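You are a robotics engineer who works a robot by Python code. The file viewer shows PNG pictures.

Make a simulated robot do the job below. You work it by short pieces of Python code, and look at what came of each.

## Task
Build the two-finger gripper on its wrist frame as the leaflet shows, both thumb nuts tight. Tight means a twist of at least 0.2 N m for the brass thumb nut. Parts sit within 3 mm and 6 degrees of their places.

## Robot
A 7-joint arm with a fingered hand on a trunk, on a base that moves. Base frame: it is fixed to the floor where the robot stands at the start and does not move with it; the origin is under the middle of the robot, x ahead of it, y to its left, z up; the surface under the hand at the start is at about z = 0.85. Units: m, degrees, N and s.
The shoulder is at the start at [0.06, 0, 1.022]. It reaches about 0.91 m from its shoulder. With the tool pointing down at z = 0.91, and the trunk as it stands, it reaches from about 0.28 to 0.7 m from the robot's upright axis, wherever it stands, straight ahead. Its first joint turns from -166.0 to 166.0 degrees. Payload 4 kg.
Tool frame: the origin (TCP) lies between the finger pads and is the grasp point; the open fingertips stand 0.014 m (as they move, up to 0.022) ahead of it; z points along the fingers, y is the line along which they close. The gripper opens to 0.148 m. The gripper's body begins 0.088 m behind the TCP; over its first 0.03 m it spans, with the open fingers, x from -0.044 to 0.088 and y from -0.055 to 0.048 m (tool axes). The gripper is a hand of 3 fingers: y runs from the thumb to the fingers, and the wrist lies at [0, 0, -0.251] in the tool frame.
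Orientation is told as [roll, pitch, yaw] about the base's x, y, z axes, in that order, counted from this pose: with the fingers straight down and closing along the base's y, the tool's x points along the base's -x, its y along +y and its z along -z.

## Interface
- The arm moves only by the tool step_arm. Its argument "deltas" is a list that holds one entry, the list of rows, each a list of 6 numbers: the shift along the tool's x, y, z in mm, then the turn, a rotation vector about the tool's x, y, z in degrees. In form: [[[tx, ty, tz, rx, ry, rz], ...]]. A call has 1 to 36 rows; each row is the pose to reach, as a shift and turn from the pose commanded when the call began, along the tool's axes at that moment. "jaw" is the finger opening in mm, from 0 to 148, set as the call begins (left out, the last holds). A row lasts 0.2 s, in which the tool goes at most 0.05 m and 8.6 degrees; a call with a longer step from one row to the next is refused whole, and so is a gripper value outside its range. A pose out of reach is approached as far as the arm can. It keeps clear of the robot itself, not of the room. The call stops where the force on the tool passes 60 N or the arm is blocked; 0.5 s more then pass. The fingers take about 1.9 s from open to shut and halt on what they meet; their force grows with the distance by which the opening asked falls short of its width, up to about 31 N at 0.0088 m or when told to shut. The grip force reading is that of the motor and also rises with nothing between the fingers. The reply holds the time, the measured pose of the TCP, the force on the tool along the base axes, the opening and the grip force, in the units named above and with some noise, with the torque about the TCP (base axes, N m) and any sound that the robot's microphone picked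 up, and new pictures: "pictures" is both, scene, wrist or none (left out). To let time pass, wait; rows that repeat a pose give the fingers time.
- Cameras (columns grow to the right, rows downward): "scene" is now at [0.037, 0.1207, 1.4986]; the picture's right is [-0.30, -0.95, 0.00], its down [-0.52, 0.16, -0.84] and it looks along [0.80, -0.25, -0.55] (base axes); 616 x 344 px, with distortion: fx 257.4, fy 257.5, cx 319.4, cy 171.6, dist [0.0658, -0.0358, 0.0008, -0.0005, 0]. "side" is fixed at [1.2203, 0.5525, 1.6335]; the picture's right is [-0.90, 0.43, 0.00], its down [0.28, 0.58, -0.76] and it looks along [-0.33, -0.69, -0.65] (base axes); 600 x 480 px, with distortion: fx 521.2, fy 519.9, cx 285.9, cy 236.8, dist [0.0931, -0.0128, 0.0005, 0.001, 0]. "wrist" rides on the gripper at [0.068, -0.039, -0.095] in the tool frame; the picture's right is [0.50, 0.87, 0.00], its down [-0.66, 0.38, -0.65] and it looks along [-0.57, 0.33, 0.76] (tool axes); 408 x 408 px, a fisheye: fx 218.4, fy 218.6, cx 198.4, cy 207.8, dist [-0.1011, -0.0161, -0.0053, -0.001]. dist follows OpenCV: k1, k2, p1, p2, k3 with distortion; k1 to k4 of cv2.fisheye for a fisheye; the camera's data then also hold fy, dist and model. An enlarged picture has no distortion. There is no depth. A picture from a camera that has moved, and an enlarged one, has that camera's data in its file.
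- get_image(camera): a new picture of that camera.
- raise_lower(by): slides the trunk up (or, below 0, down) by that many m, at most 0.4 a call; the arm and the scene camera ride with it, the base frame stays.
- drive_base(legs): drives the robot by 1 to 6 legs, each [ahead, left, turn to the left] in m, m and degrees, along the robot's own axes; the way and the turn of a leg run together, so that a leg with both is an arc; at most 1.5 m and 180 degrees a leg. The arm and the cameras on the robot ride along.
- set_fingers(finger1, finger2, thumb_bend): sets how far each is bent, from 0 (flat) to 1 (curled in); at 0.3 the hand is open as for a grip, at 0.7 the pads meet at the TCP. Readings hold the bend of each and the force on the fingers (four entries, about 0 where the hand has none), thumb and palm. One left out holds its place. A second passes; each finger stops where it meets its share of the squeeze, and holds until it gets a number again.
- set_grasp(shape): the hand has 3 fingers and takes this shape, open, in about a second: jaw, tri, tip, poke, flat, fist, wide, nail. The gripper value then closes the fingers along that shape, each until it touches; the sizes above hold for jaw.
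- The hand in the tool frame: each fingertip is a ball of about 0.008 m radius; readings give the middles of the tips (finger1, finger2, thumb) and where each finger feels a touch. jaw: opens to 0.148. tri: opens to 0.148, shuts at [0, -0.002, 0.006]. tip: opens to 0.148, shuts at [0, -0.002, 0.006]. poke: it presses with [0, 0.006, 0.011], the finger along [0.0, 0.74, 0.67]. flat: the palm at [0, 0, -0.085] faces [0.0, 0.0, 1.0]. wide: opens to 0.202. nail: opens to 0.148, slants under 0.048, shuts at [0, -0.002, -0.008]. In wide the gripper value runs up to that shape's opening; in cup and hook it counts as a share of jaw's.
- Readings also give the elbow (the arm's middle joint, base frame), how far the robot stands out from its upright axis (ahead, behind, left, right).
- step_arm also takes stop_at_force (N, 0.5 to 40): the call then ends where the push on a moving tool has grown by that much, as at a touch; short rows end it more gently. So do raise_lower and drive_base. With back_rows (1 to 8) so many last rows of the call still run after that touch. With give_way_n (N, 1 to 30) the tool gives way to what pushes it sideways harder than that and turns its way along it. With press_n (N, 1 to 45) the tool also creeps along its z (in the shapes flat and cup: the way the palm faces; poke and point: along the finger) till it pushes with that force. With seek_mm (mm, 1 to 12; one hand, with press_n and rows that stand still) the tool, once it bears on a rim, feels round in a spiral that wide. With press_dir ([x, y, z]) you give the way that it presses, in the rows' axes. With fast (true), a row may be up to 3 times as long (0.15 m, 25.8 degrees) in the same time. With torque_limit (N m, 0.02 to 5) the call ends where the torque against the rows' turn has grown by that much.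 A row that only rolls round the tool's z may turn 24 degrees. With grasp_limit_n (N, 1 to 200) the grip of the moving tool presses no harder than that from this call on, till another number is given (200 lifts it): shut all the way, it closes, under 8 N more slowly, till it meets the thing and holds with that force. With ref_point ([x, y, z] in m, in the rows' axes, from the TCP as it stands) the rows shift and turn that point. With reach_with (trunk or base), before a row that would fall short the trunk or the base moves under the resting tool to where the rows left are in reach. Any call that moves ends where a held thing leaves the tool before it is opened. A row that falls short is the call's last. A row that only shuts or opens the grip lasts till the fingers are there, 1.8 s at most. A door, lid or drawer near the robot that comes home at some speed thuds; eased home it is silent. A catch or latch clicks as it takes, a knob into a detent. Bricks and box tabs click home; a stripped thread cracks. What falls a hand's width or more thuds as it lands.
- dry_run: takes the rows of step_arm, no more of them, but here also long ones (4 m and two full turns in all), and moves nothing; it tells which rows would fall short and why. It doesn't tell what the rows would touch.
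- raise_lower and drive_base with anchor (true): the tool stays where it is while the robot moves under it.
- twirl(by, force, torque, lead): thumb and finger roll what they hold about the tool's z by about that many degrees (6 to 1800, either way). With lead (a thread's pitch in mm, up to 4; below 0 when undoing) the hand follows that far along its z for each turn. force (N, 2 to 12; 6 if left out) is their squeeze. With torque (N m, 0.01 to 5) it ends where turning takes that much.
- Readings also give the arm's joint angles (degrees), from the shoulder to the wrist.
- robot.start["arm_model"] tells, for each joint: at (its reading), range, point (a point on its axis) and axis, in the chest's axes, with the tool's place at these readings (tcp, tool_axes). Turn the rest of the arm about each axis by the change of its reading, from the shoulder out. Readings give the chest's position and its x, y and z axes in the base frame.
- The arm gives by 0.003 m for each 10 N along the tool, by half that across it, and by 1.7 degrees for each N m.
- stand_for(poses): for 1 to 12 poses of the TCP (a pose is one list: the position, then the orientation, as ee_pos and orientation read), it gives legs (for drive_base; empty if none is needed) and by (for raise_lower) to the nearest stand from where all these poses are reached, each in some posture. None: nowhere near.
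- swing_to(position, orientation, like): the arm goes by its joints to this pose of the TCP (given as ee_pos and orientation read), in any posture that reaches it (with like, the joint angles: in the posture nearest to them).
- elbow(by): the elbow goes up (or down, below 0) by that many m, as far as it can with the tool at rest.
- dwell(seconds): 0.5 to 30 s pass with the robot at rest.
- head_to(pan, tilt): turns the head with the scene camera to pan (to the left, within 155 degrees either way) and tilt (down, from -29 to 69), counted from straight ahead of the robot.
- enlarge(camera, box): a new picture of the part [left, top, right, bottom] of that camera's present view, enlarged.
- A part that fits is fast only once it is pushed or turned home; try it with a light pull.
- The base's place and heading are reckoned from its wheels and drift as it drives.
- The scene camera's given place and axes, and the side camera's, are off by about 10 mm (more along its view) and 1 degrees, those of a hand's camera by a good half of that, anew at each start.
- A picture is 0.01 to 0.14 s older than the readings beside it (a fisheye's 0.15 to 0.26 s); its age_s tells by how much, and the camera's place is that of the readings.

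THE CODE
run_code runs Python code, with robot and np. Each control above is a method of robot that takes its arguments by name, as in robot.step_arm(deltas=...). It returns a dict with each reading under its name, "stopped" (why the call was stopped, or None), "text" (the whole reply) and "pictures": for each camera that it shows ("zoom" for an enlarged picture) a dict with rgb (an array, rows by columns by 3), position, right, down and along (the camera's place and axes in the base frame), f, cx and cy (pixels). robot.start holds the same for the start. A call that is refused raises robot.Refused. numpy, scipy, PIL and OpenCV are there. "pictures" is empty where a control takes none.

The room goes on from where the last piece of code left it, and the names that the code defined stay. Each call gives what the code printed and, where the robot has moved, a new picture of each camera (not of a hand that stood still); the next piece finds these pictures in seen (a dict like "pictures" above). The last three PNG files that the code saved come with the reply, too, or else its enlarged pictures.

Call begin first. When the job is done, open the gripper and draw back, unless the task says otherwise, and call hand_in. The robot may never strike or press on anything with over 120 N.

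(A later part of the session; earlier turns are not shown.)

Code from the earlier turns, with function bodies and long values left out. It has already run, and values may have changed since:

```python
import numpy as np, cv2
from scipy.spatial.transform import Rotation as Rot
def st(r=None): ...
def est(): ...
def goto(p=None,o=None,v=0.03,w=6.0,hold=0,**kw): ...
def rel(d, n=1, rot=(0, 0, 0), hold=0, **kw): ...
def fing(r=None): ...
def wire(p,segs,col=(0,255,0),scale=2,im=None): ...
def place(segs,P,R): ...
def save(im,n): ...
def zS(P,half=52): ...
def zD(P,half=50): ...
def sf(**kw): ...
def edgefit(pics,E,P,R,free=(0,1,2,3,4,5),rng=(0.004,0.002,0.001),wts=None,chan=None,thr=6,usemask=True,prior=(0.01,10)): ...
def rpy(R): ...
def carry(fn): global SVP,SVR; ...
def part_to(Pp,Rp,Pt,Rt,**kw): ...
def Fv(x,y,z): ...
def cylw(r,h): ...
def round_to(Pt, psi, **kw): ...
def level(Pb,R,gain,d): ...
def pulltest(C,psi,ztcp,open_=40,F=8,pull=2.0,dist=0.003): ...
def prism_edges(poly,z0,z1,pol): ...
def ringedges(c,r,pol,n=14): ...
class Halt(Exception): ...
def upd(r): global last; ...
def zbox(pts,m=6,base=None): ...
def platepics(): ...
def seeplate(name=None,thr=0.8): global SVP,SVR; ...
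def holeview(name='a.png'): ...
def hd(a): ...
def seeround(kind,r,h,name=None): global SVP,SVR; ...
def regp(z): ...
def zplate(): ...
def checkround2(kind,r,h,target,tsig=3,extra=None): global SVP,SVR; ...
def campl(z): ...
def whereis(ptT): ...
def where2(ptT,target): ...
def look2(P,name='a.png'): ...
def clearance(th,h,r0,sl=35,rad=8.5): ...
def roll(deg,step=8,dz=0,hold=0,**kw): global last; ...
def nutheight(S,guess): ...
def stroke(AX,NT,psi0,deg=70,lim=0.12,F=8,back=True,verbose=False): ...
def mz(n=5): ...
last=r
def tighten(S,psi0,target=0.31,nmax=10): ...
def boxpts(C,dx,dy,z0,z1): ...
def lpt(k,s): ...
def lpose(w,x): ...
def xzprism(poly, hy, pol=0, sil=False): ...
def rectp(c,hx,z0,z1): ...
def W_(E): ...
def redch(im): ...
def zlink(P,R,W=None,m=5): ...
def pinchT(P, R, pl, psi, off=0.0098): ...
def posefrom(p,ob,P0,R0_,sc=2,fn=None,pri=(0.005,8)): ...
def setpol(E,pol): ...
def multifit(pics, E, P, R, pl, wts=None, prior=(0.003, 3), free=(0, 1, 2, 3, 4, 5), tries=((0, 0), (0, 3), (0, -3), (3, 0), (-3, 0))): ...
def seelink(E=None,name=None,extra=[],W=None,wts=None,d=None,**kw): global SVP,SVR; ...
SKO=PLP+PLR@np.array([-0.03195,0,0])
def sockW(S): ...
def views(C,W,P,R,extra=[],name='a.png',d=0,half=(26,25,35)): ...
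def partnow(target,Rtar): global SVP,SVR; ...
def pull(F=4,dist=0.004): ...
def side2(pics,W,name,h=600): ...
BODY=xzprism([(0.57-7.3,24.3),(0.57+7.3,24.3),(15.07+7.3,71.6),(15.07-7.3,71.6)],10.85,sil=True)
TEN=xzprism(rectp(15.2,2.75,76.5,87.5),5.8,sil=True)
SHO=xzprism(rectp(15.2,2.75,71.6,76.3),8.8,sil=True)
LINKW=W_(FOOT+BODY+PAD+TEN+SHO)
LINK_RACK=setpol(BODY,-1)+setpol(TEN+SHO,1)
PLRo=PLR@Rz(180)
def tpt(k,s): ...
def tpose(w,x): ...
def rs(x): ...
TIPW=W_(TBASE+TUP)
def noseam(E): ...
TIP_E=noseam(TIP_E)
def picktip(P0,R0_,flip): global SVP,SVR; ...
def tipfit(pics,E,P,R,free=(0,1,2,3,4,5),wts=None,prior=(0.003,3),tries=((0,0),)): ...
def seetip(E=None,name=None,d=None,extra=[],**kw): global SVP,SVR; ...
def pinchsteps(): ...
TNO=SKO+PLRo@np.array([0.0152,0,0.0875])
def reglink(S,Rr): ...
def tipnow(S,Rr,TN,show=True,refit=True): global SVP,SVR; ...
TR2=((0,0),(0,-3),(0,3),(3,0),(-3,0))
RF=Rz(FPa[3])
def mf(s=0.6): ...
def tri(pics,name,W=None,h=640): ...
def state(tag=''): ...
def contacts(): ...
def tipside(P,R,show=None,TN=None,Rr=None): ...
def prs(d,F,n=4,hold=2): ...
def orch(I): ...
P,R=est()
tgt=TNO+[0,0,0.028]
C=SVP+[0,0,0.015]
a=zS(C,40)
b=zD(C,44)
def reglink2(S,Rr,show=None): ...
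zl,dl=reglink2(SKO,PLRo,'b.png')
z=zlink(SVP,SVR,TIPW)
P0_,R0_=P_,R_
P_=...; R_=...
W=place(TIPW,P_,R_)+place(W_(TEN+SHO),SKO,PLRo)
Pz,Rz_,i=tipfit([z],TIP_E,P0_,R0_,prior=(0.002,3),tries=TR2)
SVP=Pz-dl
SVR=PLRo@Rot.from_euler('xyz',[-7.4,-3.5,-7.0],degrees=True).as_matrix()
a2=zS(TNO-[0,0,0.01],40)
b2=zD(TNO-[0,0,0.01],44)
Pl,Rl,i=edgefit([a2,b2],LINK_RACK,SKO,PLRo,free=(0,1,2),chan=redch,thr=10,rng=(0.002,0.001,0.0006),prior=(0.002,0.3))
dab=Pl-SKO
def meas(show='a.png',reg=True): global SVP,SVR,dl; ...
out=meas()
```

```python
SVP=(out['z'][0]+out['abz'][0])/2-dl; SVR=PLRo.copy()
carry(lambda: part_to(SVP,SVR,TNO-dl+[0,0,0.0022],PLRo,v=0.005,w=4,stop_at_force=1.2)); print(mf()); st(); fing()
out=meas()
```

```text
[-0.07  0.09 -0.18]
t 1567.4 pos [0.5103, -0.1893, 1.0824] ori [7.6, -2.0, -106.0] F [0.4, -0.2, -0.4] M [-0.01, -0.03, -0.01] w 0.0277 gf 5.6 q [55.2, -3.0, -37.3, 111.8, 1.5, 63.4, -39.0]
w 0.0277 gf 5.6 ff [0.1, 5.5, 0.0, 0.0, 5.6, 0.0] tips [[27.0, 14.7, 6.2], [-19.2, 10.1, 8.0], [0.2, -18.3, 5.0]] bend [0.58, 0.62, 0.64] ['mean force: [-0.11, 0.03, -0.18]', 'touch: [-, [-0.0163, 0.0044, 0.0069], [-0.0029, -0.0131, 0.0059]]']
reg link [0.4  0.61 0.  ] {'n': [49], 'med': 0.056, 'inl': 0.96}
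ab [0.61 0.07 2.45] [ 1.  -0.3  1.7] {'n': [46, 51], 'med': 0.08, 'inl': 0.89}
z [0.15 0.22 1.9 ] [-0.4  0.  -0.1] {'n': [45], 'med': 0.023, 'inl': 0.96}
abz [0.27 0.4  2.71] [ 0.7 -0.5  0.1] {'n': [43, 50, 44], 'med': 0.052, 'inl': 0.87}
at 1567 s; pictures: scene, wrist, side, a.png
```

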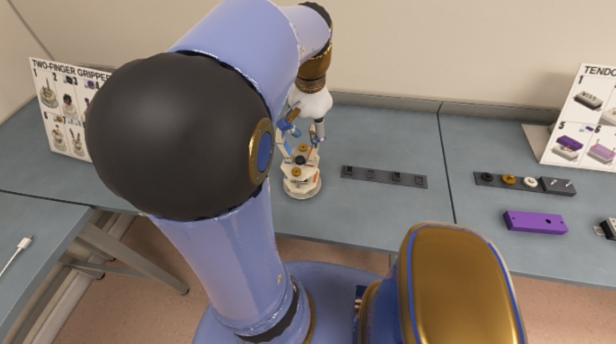

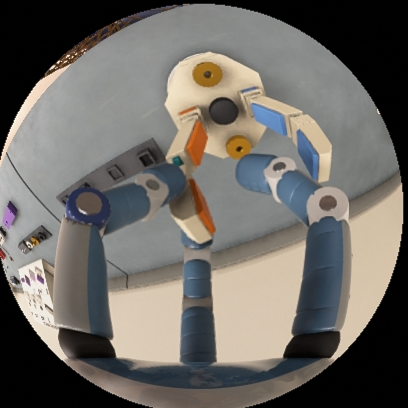

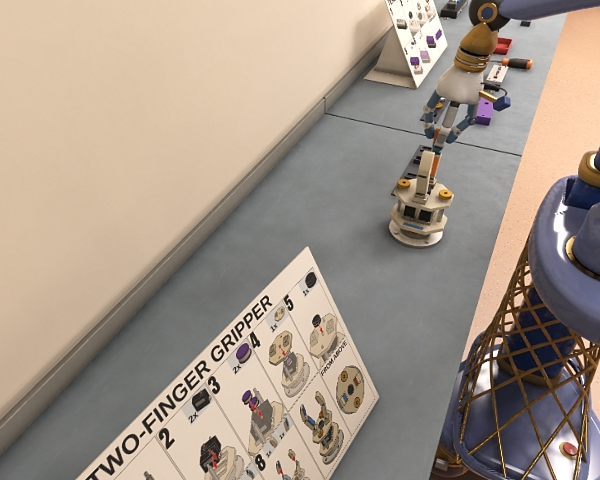

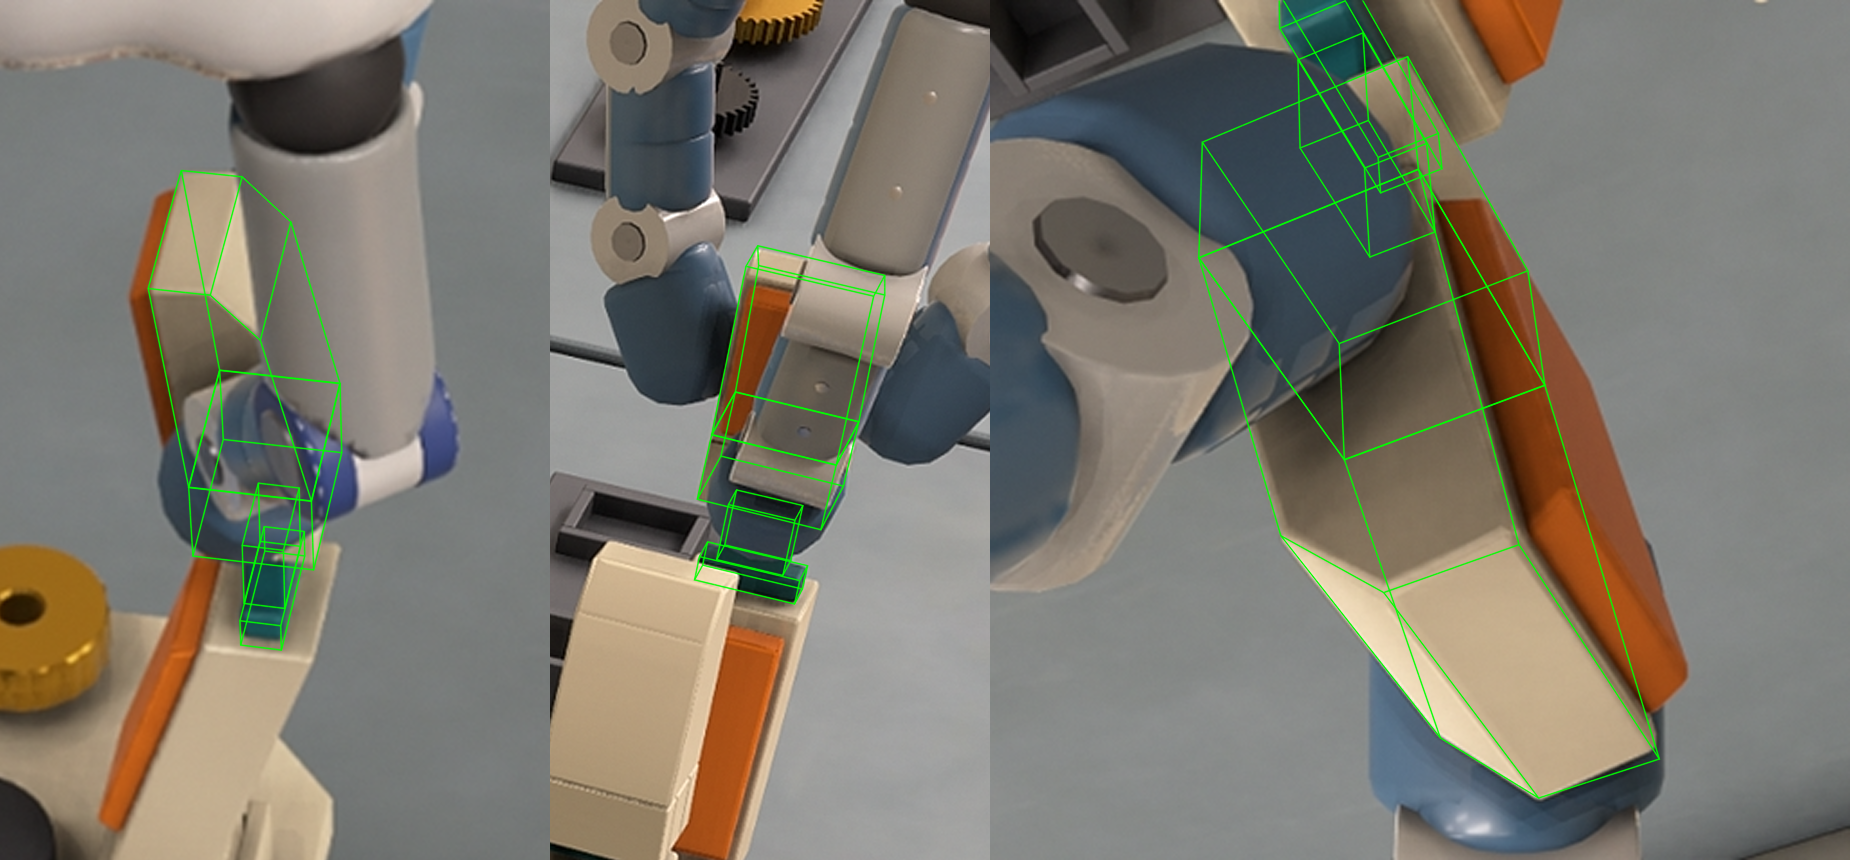

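```python
SVP=(out['z'][0]+out['abz'][0])/2-dl; SVR=PLRo.copy()
dd=RF@np.array([-0.0002,-0.0002,0])+[0,0,-0.0075]
z0=est()[0][2]
carry(lambda: rel(dd,15,stop_at_force=1.5)); print(mf()); st(); fing(); print('dz',(est()[0][2]-z0)*1000)
out=meas(reg=False)
```

```text
STOPPED: stopped in row 13: the force on the tool changed by as much as was ask
[-0.24 -0.36  0.43]
t 1571.1 pos [0.5105, -0.1897, 1.0766] ori [7.6, -2.0, -106.0] F [0.5, 0.3, 0.7] M [-0.02, 0.03, -0.01] w 0.0275 gf 6.0 q [55.3, -2.7, -37.5, 112.5, 1.7, 62.4, -39.4]
w 0.0275 gf 6.0 ff [0.1, 5.7, 0.0, 0.0, 5.4, 0.1] tips [[27.0, 14.7, 6.2], [-19.2, 10.1, 8.0], [0.2, -18.3, 5.0]] bend [0.58, 0.62, 0.64] ['mean force: [0.03, -0.43, 0.43]', 'touch: [-, [-0.0163, 0.0047, 0.007], [-0.0036, -0.0123, 0.0062]]']
dz -6.129722443501517
ab [-1.82 -0.56 -2.64] [ 1.4 -2.8  0.3] {'n': [48, 54], 'med': 0.06, 'inl': 0.83}
z [-0.29  0.16 -4.01] [-0.1  0.1 -0.4] {'n': [43], 'med': 0.018, 'inl': 0.96}
abz [-0.07 -0.37 -2.81] [ 1.1 -0.6  0.8] {'n': [42, 51, 37], 'med': 0.065, 'inl': 0.93}
at 1571 s; pictures: scene, wrist, side, a.png
```

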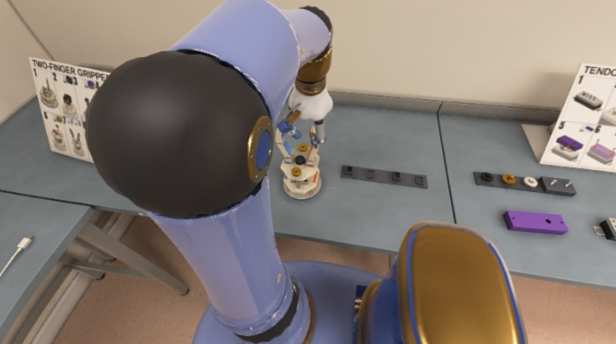

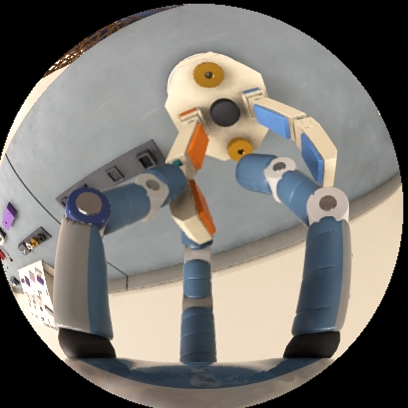

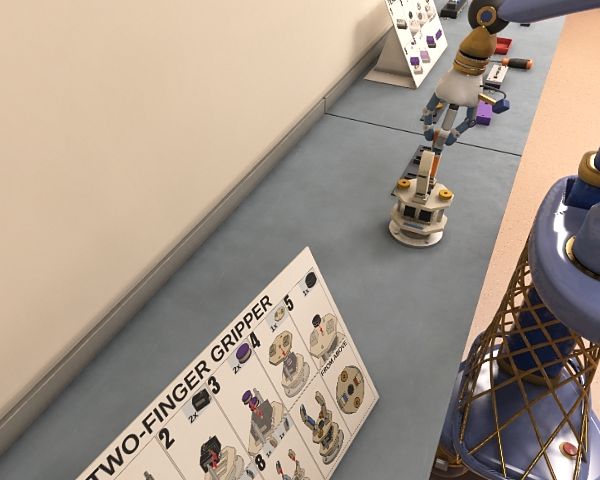

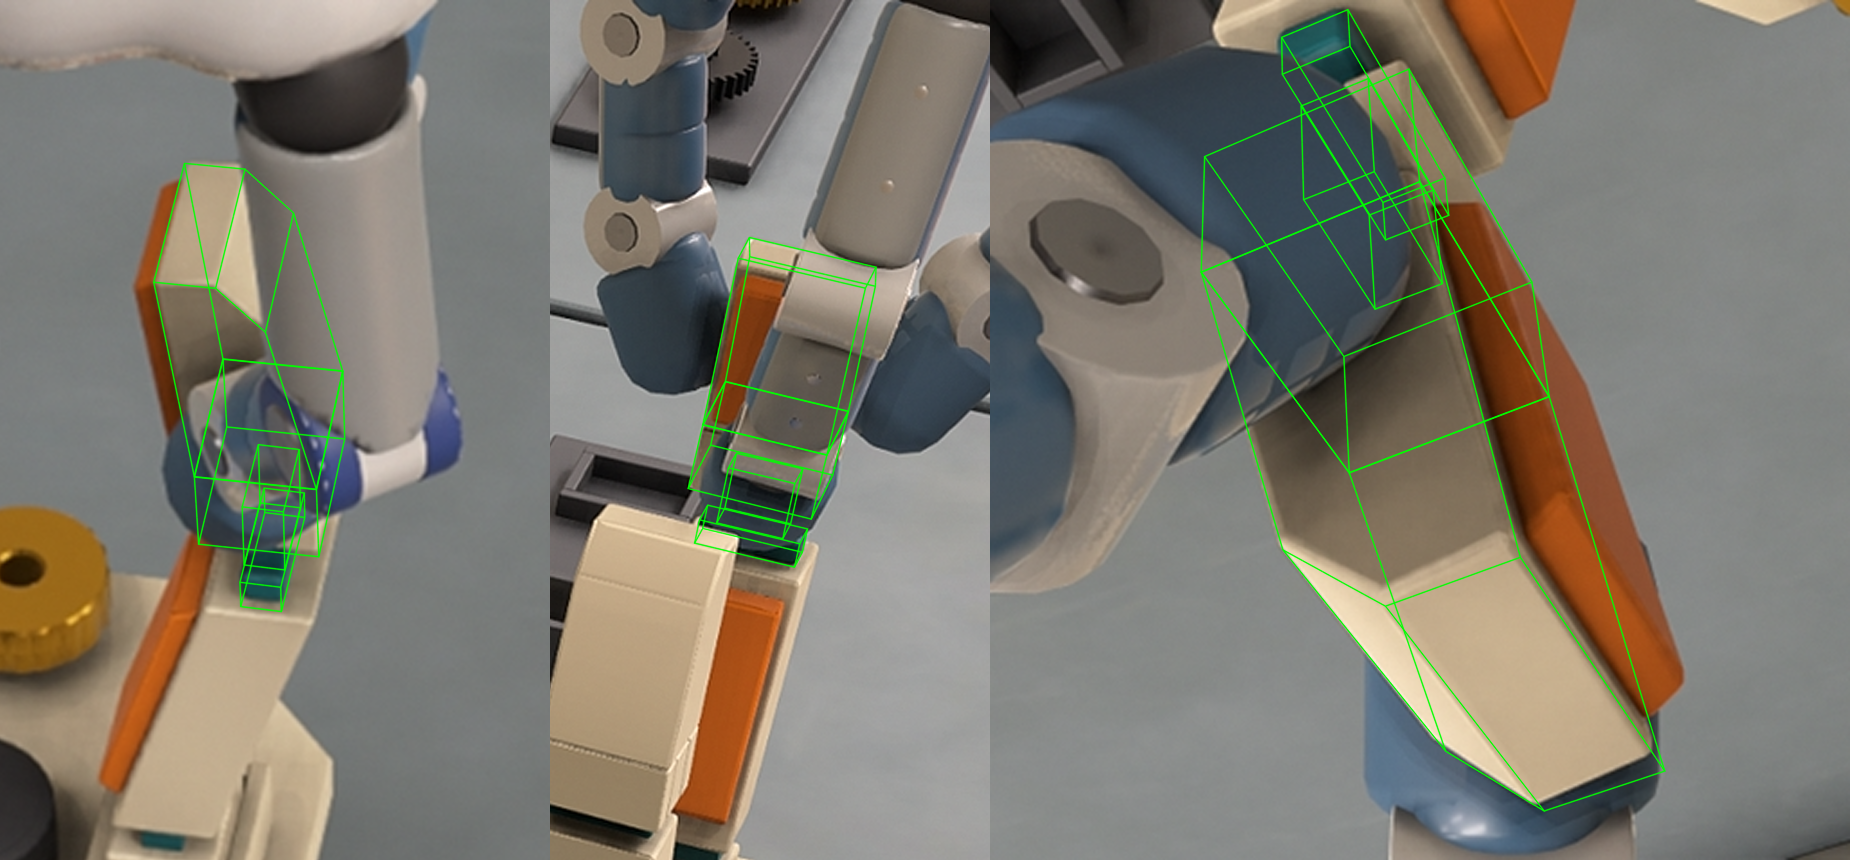

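```python
z0=est()[0][2]
carry(lambda: rel([0,0,-0.003],10,stop_at_force=2.5)); print(mf()); st(); fing(); print('dz',(est()[0][2]-z0)*1000)
SVP=TNO-dl-[0,0,0.0045]; SVR=PLRo.copy()
out=meas(reg=False)
```

```text
STOPPED: stopped in row 10: the force on the tool changed by as much as was ask
[ 0.55 -0.45  1.46]
t 1574.3 pos [0.5106, -0.1894, 1.0757] ori [7.6, -2.0, -106.0] F [1.0, 0.0, 1.1] M [-0.03, -0.01, -0.02] w 0.0276 gf 5.5 q [55.3, -2.6, -37.5, 112.7, 1.7, 62.2, -39.4]
w 0.0276 gf 5.5 ff [0.0, 5.9, 0.0, 0.0, 5.6, 0.1] tips [[27.0, 14.7, 6.2], [-19.2, 10.1, 8.0], [-0.2, -16.3, 4.5]] bend [0.58, 0.62, 0.64] ['mean force: [0.71, -0.02, 1.46]', 'touch: [-, [-0.0165, 0.0047, 0.0063], [-0.0029, -0.0134, 0.0064]]']
dz -0.42354285342227627
ab [ 0.23 -0.24 -3.99] [0.8 0.1 0.7] {'n': [41, 55], 'med': 0.055, 'inl': 0.91}
z [-0.15 -0.29 -4.39] [-0.3  0.4 -0.6] {'n': [42], 'med': 0.017, 'inl': 0.98}
abz [ 0.03 -0.23 -3.62] [ 1. -0.  0.] {'n': [41, 57, 42], 'med': 0.052, 'inl': 0.86}
at 1574 s; pictures: scene, wrist, side, a.png
```

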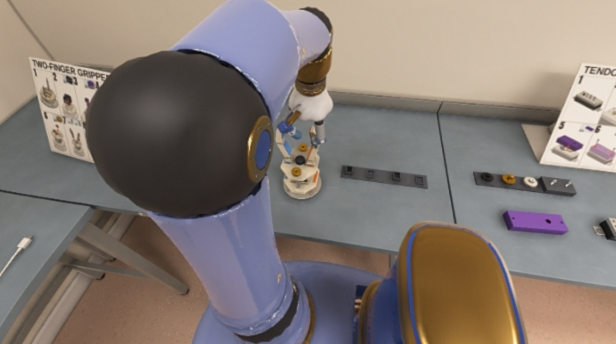

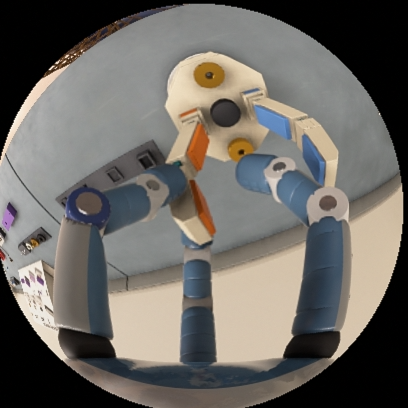

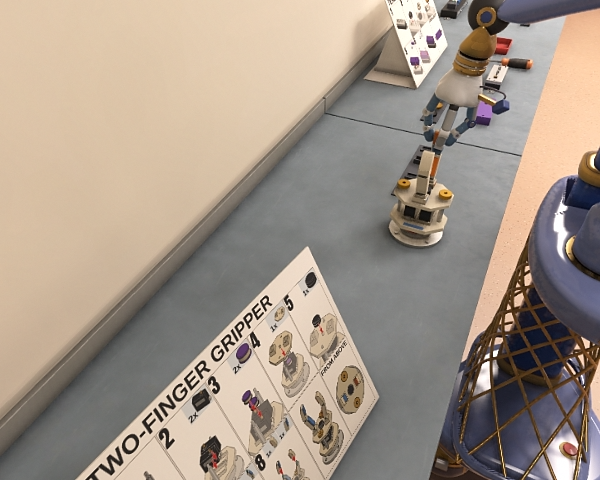

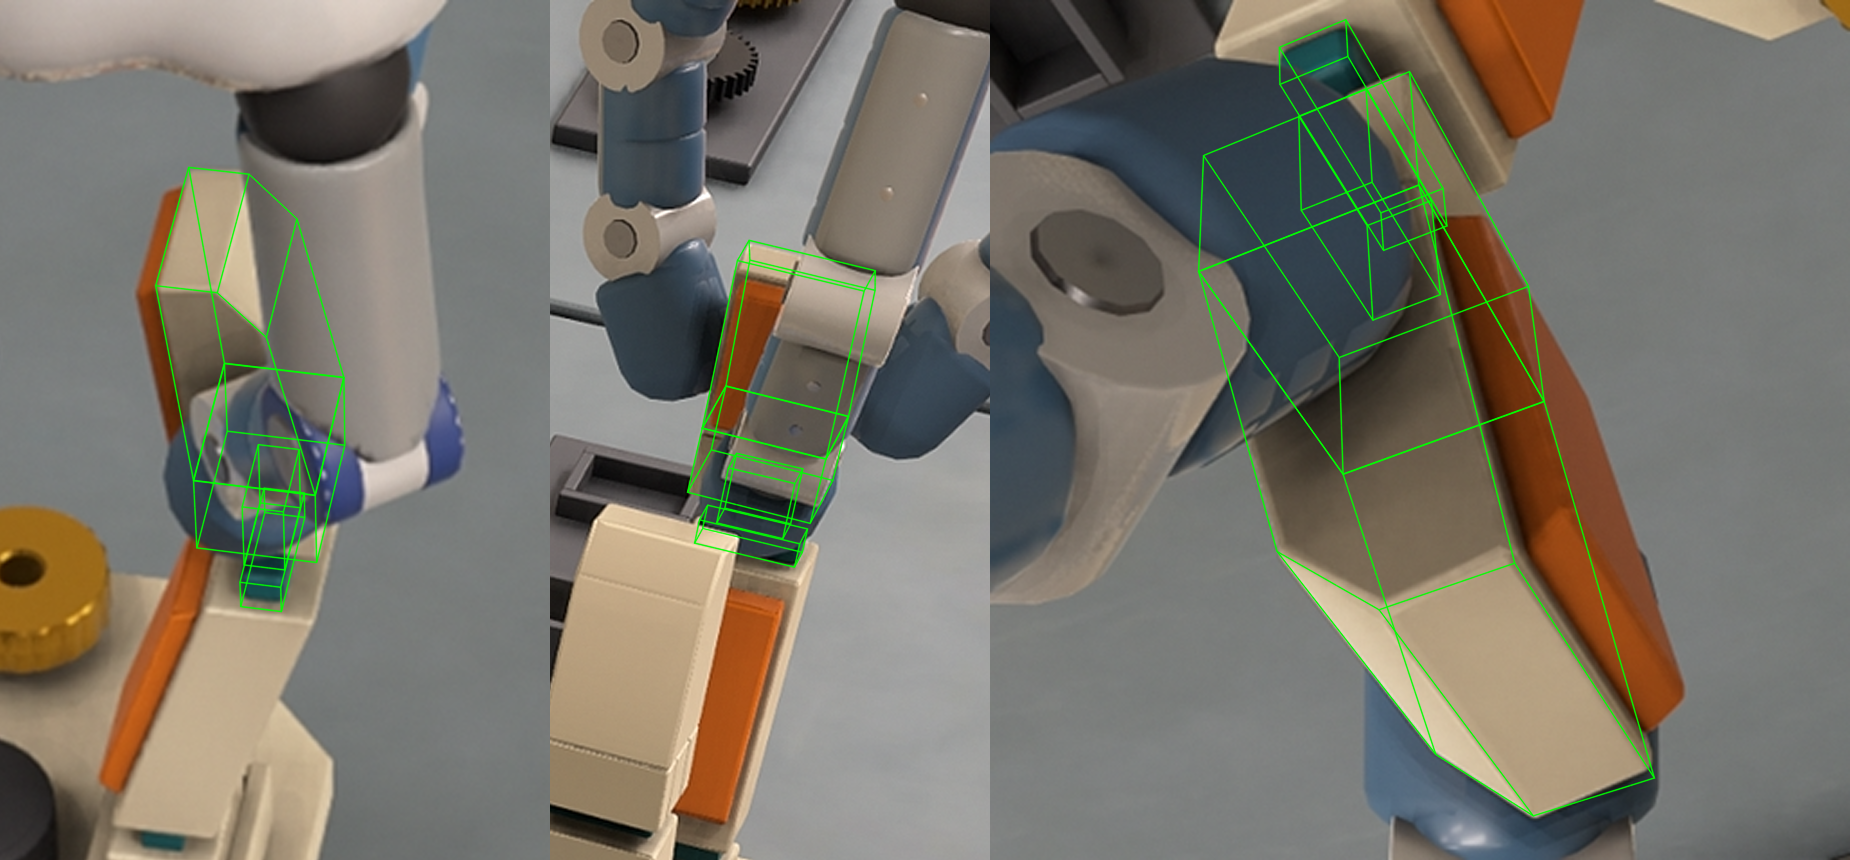

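```python
for b in (0.645,0.635,0.62):
    sf(finger2=b,thumb_bend=b); print(b,mf()); fing()
out=meas(reg=False)
```

```text
0.645 [-0.31 -1.29  0.26]
w 0.0268 gf 4.4 ff [0.0, 5.0, 0.1, 0.1, 3.9, 0.0] tips [[27.0, 14.7, 6.2], [-18.8, 10.2, 8.6], [0.3, -16.8, 4.4]] bend [0.58, 0.62, 0.64] ['mean force: [0.54, -1.21, 0.26]', 'touch: [-, [-0.0157, 0.0068, 0.007], [-0.0037, -0.0113, 0.0059]]']
0.635 [ 0.33 -0.18  0.21]
w 0.0308 gf 0.9 ff [0.1, 1.0, 0.0, 0.1, 0.6, 0.0] tips [[27.0, 14.7, 6.2], [-18.8, 9.6, 6.1], [0.6, -21.6, 6.5]] bend [0.58, 0.63, 0.63] ['mean force: [0.37, 0.06, 0.21]', 'touch: [-, [-0.0141, 0.0048, 0.0058], [-0.0039, -0.0158, 0.0058]]']
0.62 [-0.13  0.01 -0.28]
w 0.0316 gf 0.0 ff [0.0, 0.1, 0.1, 0.0, 0.0, 0.0] tips [[27.0, 14.7, 6.2], [-19.5, 10.1, 5.7], [0.5, -23.4, 6.3]] bend [0.58, 0.62, 0.62] ['mean force: [-0.11, -0.07, -0.28]']
ab [ 0.85 -0.35 -3.19] [5.9 0.1 0.5] {'n': [47, 55], 'med': 0.084, 'inl': 0.91}
z [ 0.87 -0.3  -3.42] [ 5.8  0.9 -1.4] {'n': [50], 'med': 0.017, 'inl': 0.96}
abz [ 0.84 -0.27 -2.94] [ 6.1  0.4 -0.6] {'n': [47, 56, 50], 'med': 0.087, 'inl': 0.87}
at 1579 s; pictures: scene, wrist, side, a.png
```

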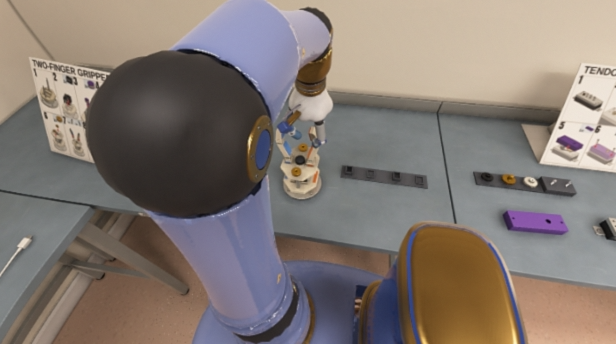

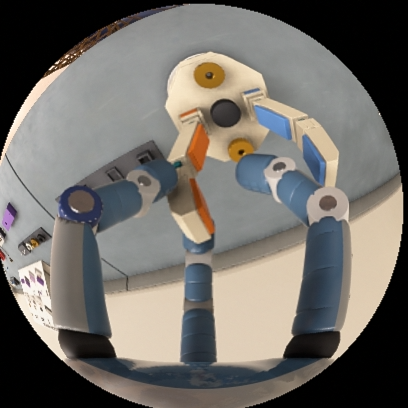

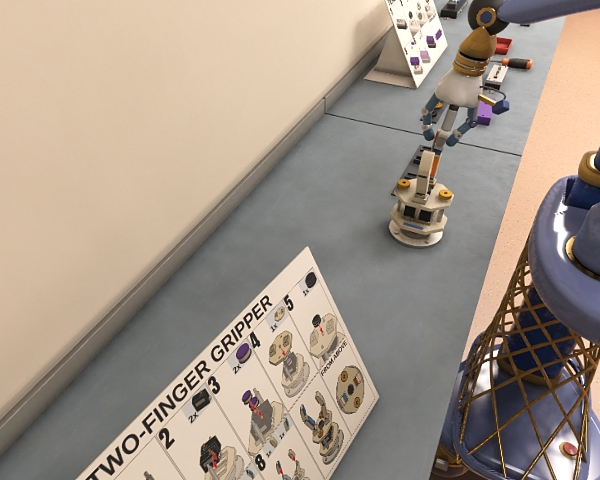

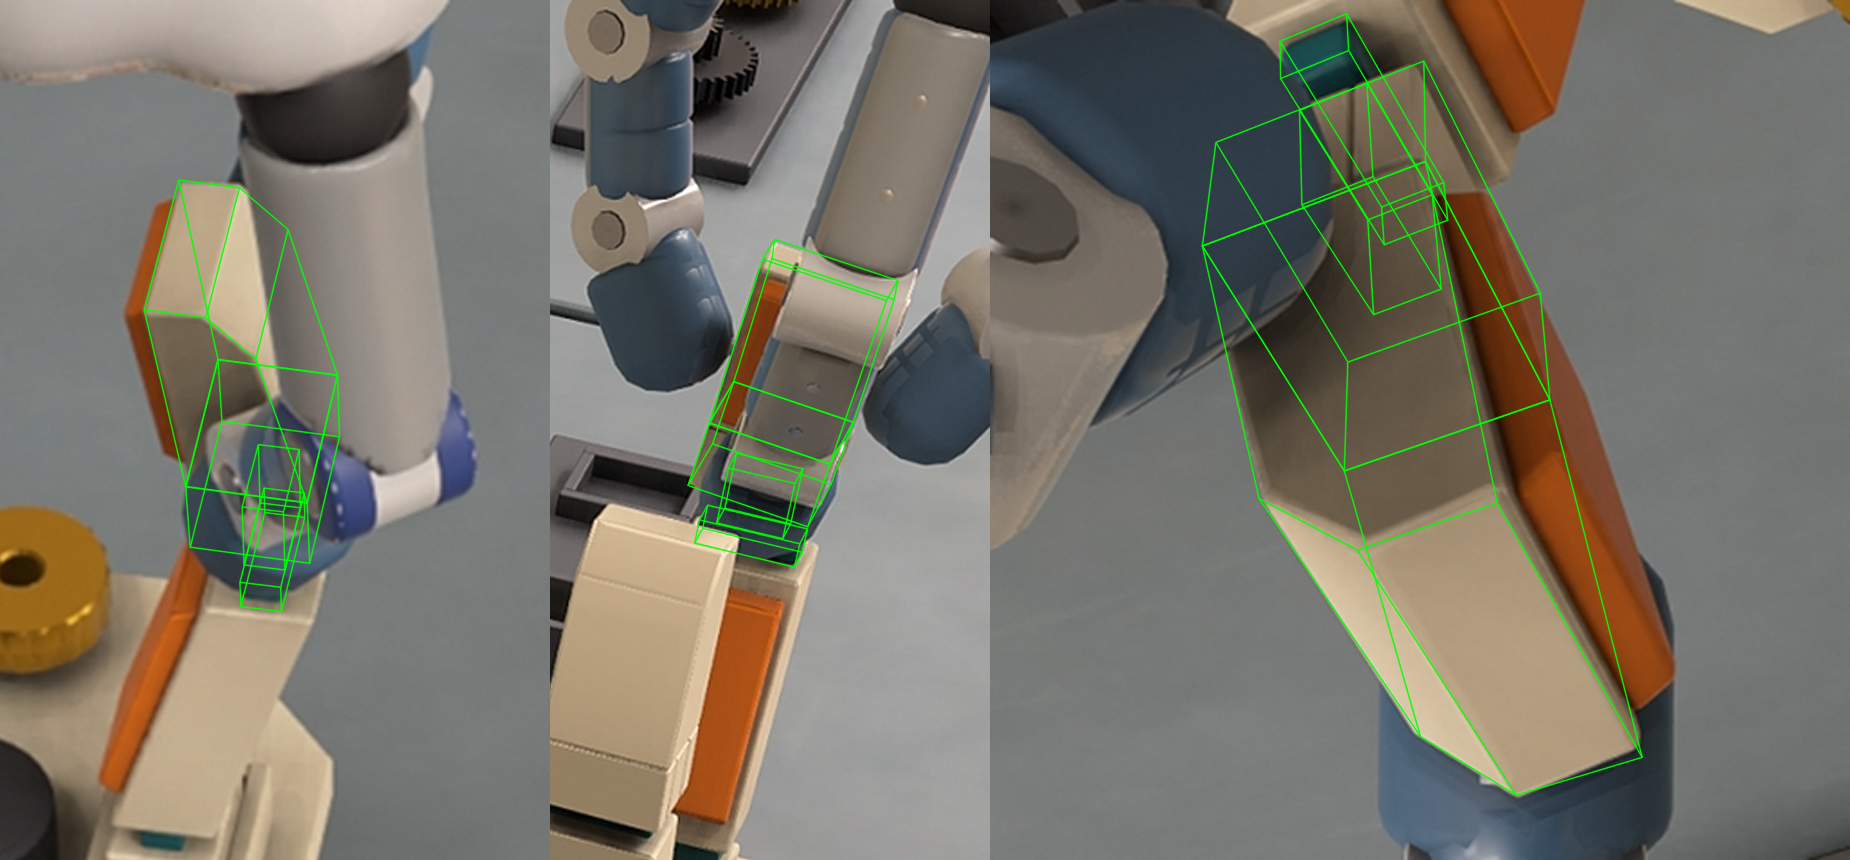

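```python
sf(finger2=0.585); fing()
SVP,SVR=out['z'][0]-dl,out['z'][1]
def quick():
    global SVP,SVR
    z=zlink(SVP,SVR,TIPW); z['position']=z['position']+dl
    P_,R_,i=tipfit([z],TIP_E,SVP+dl,SVR,prior=(0.002,3),tries=TR2); SVP,SVR=P_-dl,R_
    print('z',(RF.T@(P_-TNO)*1000).round(2),rpy(PLRo.T@R_).round(1),i); return rpy(PLRo.T@R_)
for k in range(7):
    rel(RF@np.array([0,-0.0008,0]),2,stop_at_force=1.5); print(k,mf(),last['finger forces']); r_=quick()
    if r_[0]<1.2: break
out=meas(reg=False)
```

```text
w 0.0317 gf 0.1 ff [0.0, 0.1, 0.1, 0.0, 0.0, 0.1] tips [[27.0, 14.7, 6.2], [-25.5, 15.4, 5.7], [0.5, -23.4, 6.3]] bend [0.58, 0.58, 0.62] ['mean force: [-0.11, 0.1, -0.22]']
0 [-0.25  0.15  0.1 ] [0.1, 0.0, 0.0, 0.0, 0.0, 0.0]
z [ 0.91 -0.23 -2.3 ] [ 4.5  0.2 -1.2] {'n': [51], 'med': 0.013, 'inl': 0.96}
1 [0.08 0.54 0.22] [0.0, 0.0, 0.0, 0.0, 0.2, 0.0]
z [ 0.04  0.23 -2.98] [ 3.6 -0.2 -1.2] {'n': [49], 'med': 0.017, 'inl': 0.95}
2 [-0.03  0.49  0.24] [0.0, 0.0, 0.0, 0.0, 0.2, 0.0]
z [ 0.04  0.21 -3.07] [ 3.5 -0.1 -1.2] {'n': [49], 'med': 0.012, 'inl': 0.96}
3 [0.   0.59 0.25] [0.0, 0.0, 0.0, 0.0, 0.1, 0.0]
z [-3.46 -1.44 -8.02] [-9.9 -5.3 -5.8] {'n': [46], 'med': 0.071, 'inl': 0.88}
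ab [-6.05  0.18 -3.67] [ -6.7 -10.4   1.3] {'n': [26, 19], 'med': 0.071, 'inl': 0.88}
z [-3.62 -0.96 -5.2 ] [-3.  -7.1 -2.8] {'n': [61], 'med': 0.05, 'inl': 0.94}
abz [-3.27  0.21 -4.89] [-7.9 -6.9 -3.6] {'n': [11, 21, 59], 'med': 0.087, 'inl': 0.86}
at 1586 s; pictures: scene, wrist, side, a.png
```

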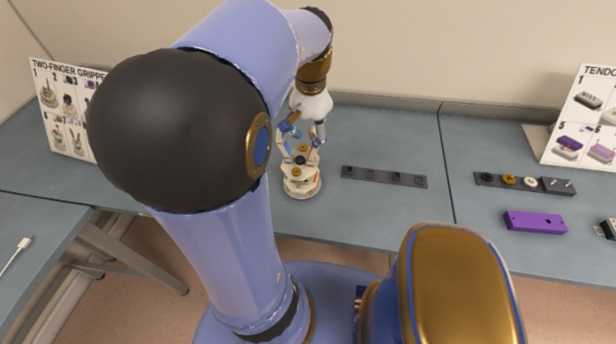

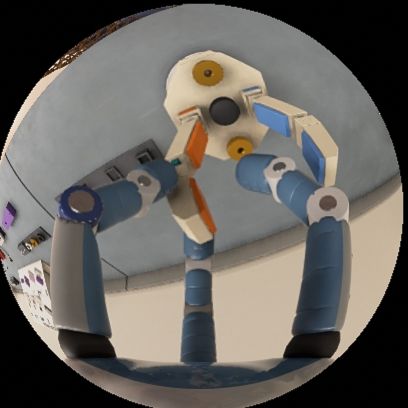

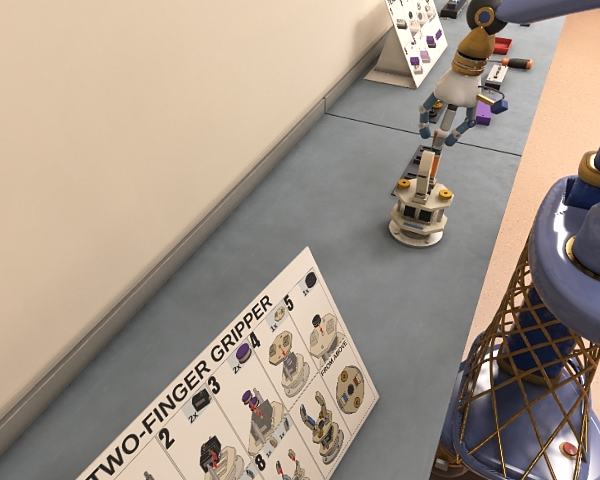

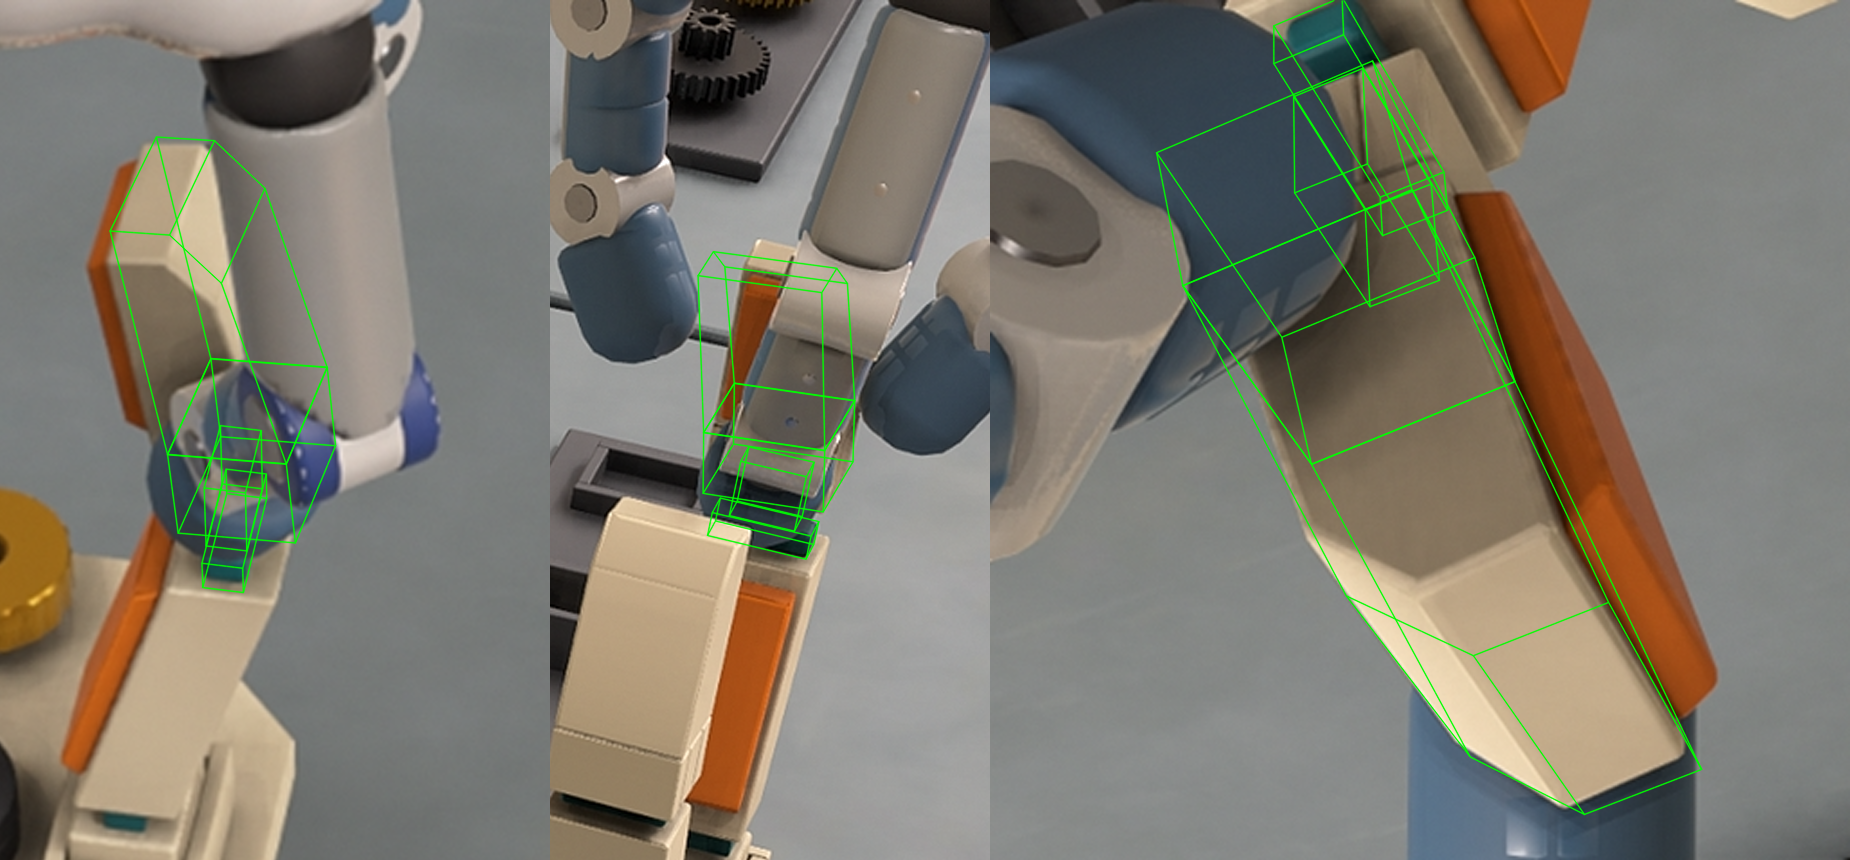

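```python
SVP=TNO-dl-[0,0,0.0035]; SVR=PLRo@Rot.from_euler('xyz',[1.5,-2,-1],degrees=True).as_matrix()
out=meas(reg=False)
```

```text
ab [-0.19  0.04 -3.08] [ 0.1 -2.1 -1.4] {'n': [46, 51], 'med': 0.037, 'inl': 0.92}
z [ 1.58 -0.65 -4.12] [ 1.1 -0.4 -1.1] {'n': [48], 'med': 0.014, 'inl': 0.96}
abz [ 1.64  0.02 -4.24] [ 0.4 -0.2 -1.7] {'n': [28, 46, 46], 'med': 0.057, 'inl': 0.88}
at 1586 s; pictures: a.png
```

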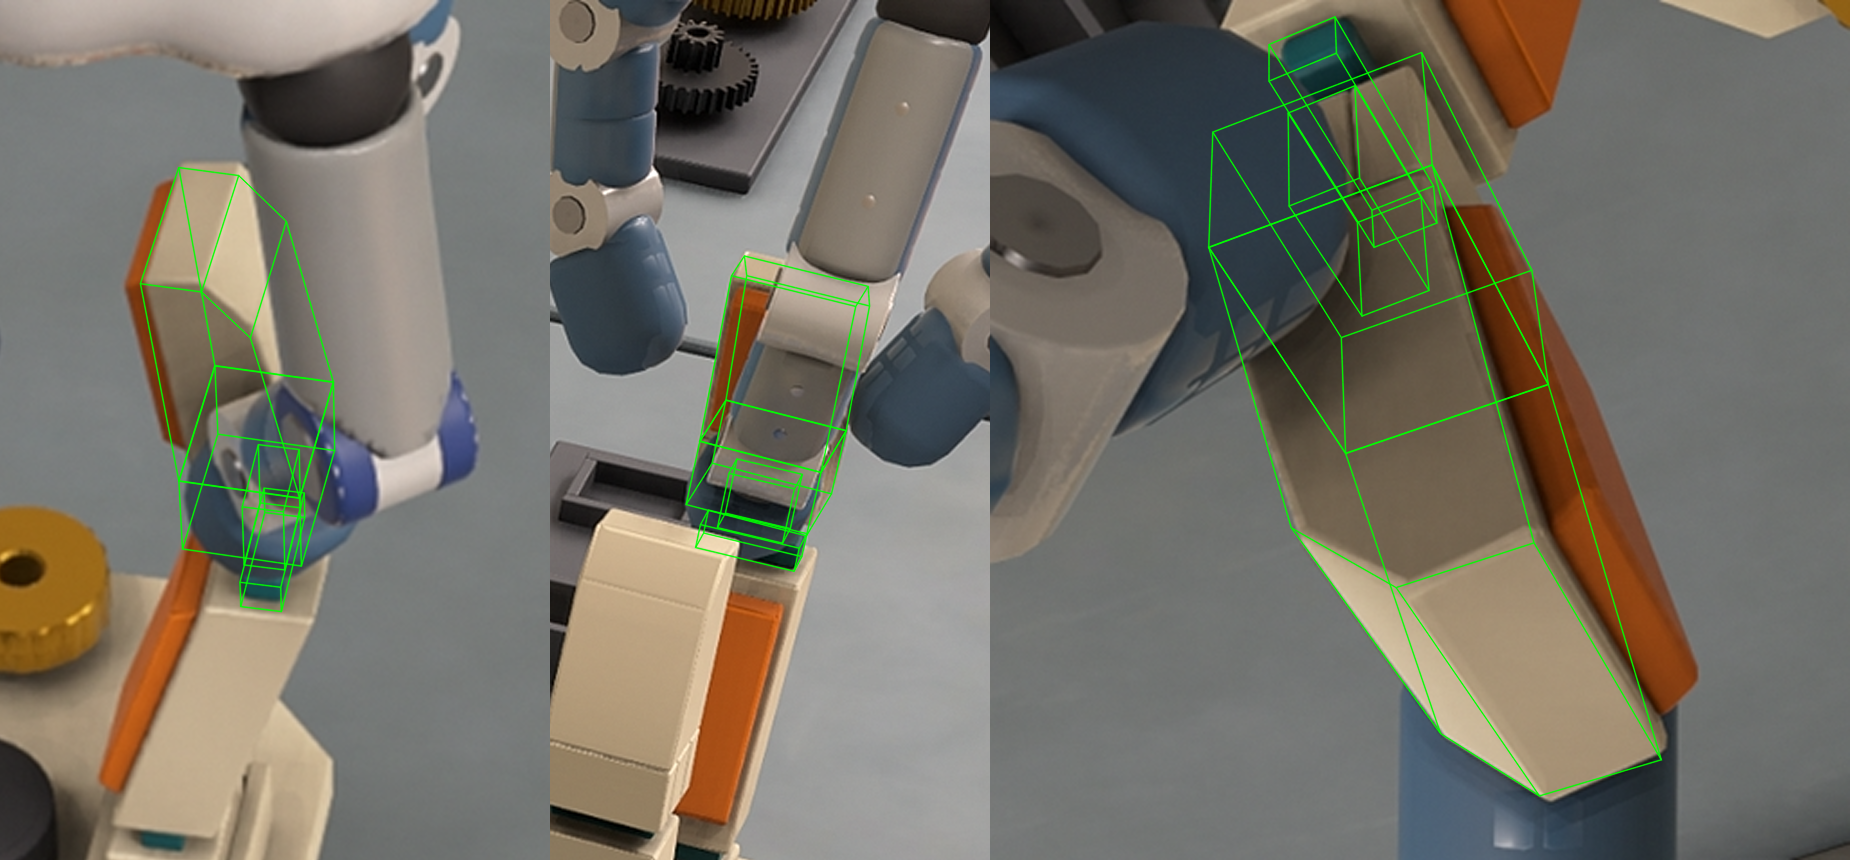

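```python
SVP,SVR=out['ab'][0]-dl,out['ab'][1]
sf(thumb_bend=0.605); print(mf()); out=meas(None,reg=False)
assert np.abs(rpy(PLRo.T@out['ab'][1])[:2]).max()<6
sf(thumb_bend=0.575,finger2=0.575); print(mf()); out=meas(None,reg=False)
assert np.abs(rpy(PLRo.T@out['ab'][1])[:2]).max()<6
P,R=est(); goto(P+[0,0,0.05],R,v=0.012,stop_at_force=1.5); print(mf())
out=meas(reg=False)
```

```text
[-0.06 -0.07 -0.09]
ab [-0.17  0.09 -3.04] [ 0.2 -2.1 -1.4] {'n': [59, 55], 'med': 0.041, 'inl': 0.88}
z [-3.53 -0.77 -4.85] [-2.7 -7.1 -2.7] {'n': [61], 'med': 0.051, 'inl': 0.96}
abz [-0.35 -0.01 -3.78] [ 0.2 -2.6 -0.6] {'n': [50, 51, 25], 'med': 0.086, 'inl': 0.89}
[ 0.2 -0.   0.2]
ab [-0.36  0.09 -3.07] [ 0.2 -2.3 -1.6] {'n': [54, 55], 'med': 0.032, 'inl': 0.89}
z [ 0.48 -0.87 -4.7 ] [-0.1 -1.5 -1.9] {'n': [63], 'med': 0.025, 'inl': 0.99}
abz [ 1.42  0.16 -4.21] [ 0.3 -0.5 -1.8] {'n': [27, 50, 58], 'med': 0.055, 'inl': 0.87}
[ 0.32 -0.19  0.2 ]
ab [-0.11  0.02 -2.96] [ 0.4 -1.9 -1.8] {'n': [77, 92], 'med': 0.06, 'inl': 0.91}
z [ 1.92  0.88 -0.41] [ 2.5 -2.  -1.1] {'n': [92], 'med': 0.027, 'inl': 1.0}
abz [-0.23 -0.03 -2.8 ] [ 1.  -4.1 -2.5] {'n': [41, 94, 89], 'med': 0.08, 'inl': 0.87}
at 1592 s; pictures: scene, wrist, side, a.png
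```

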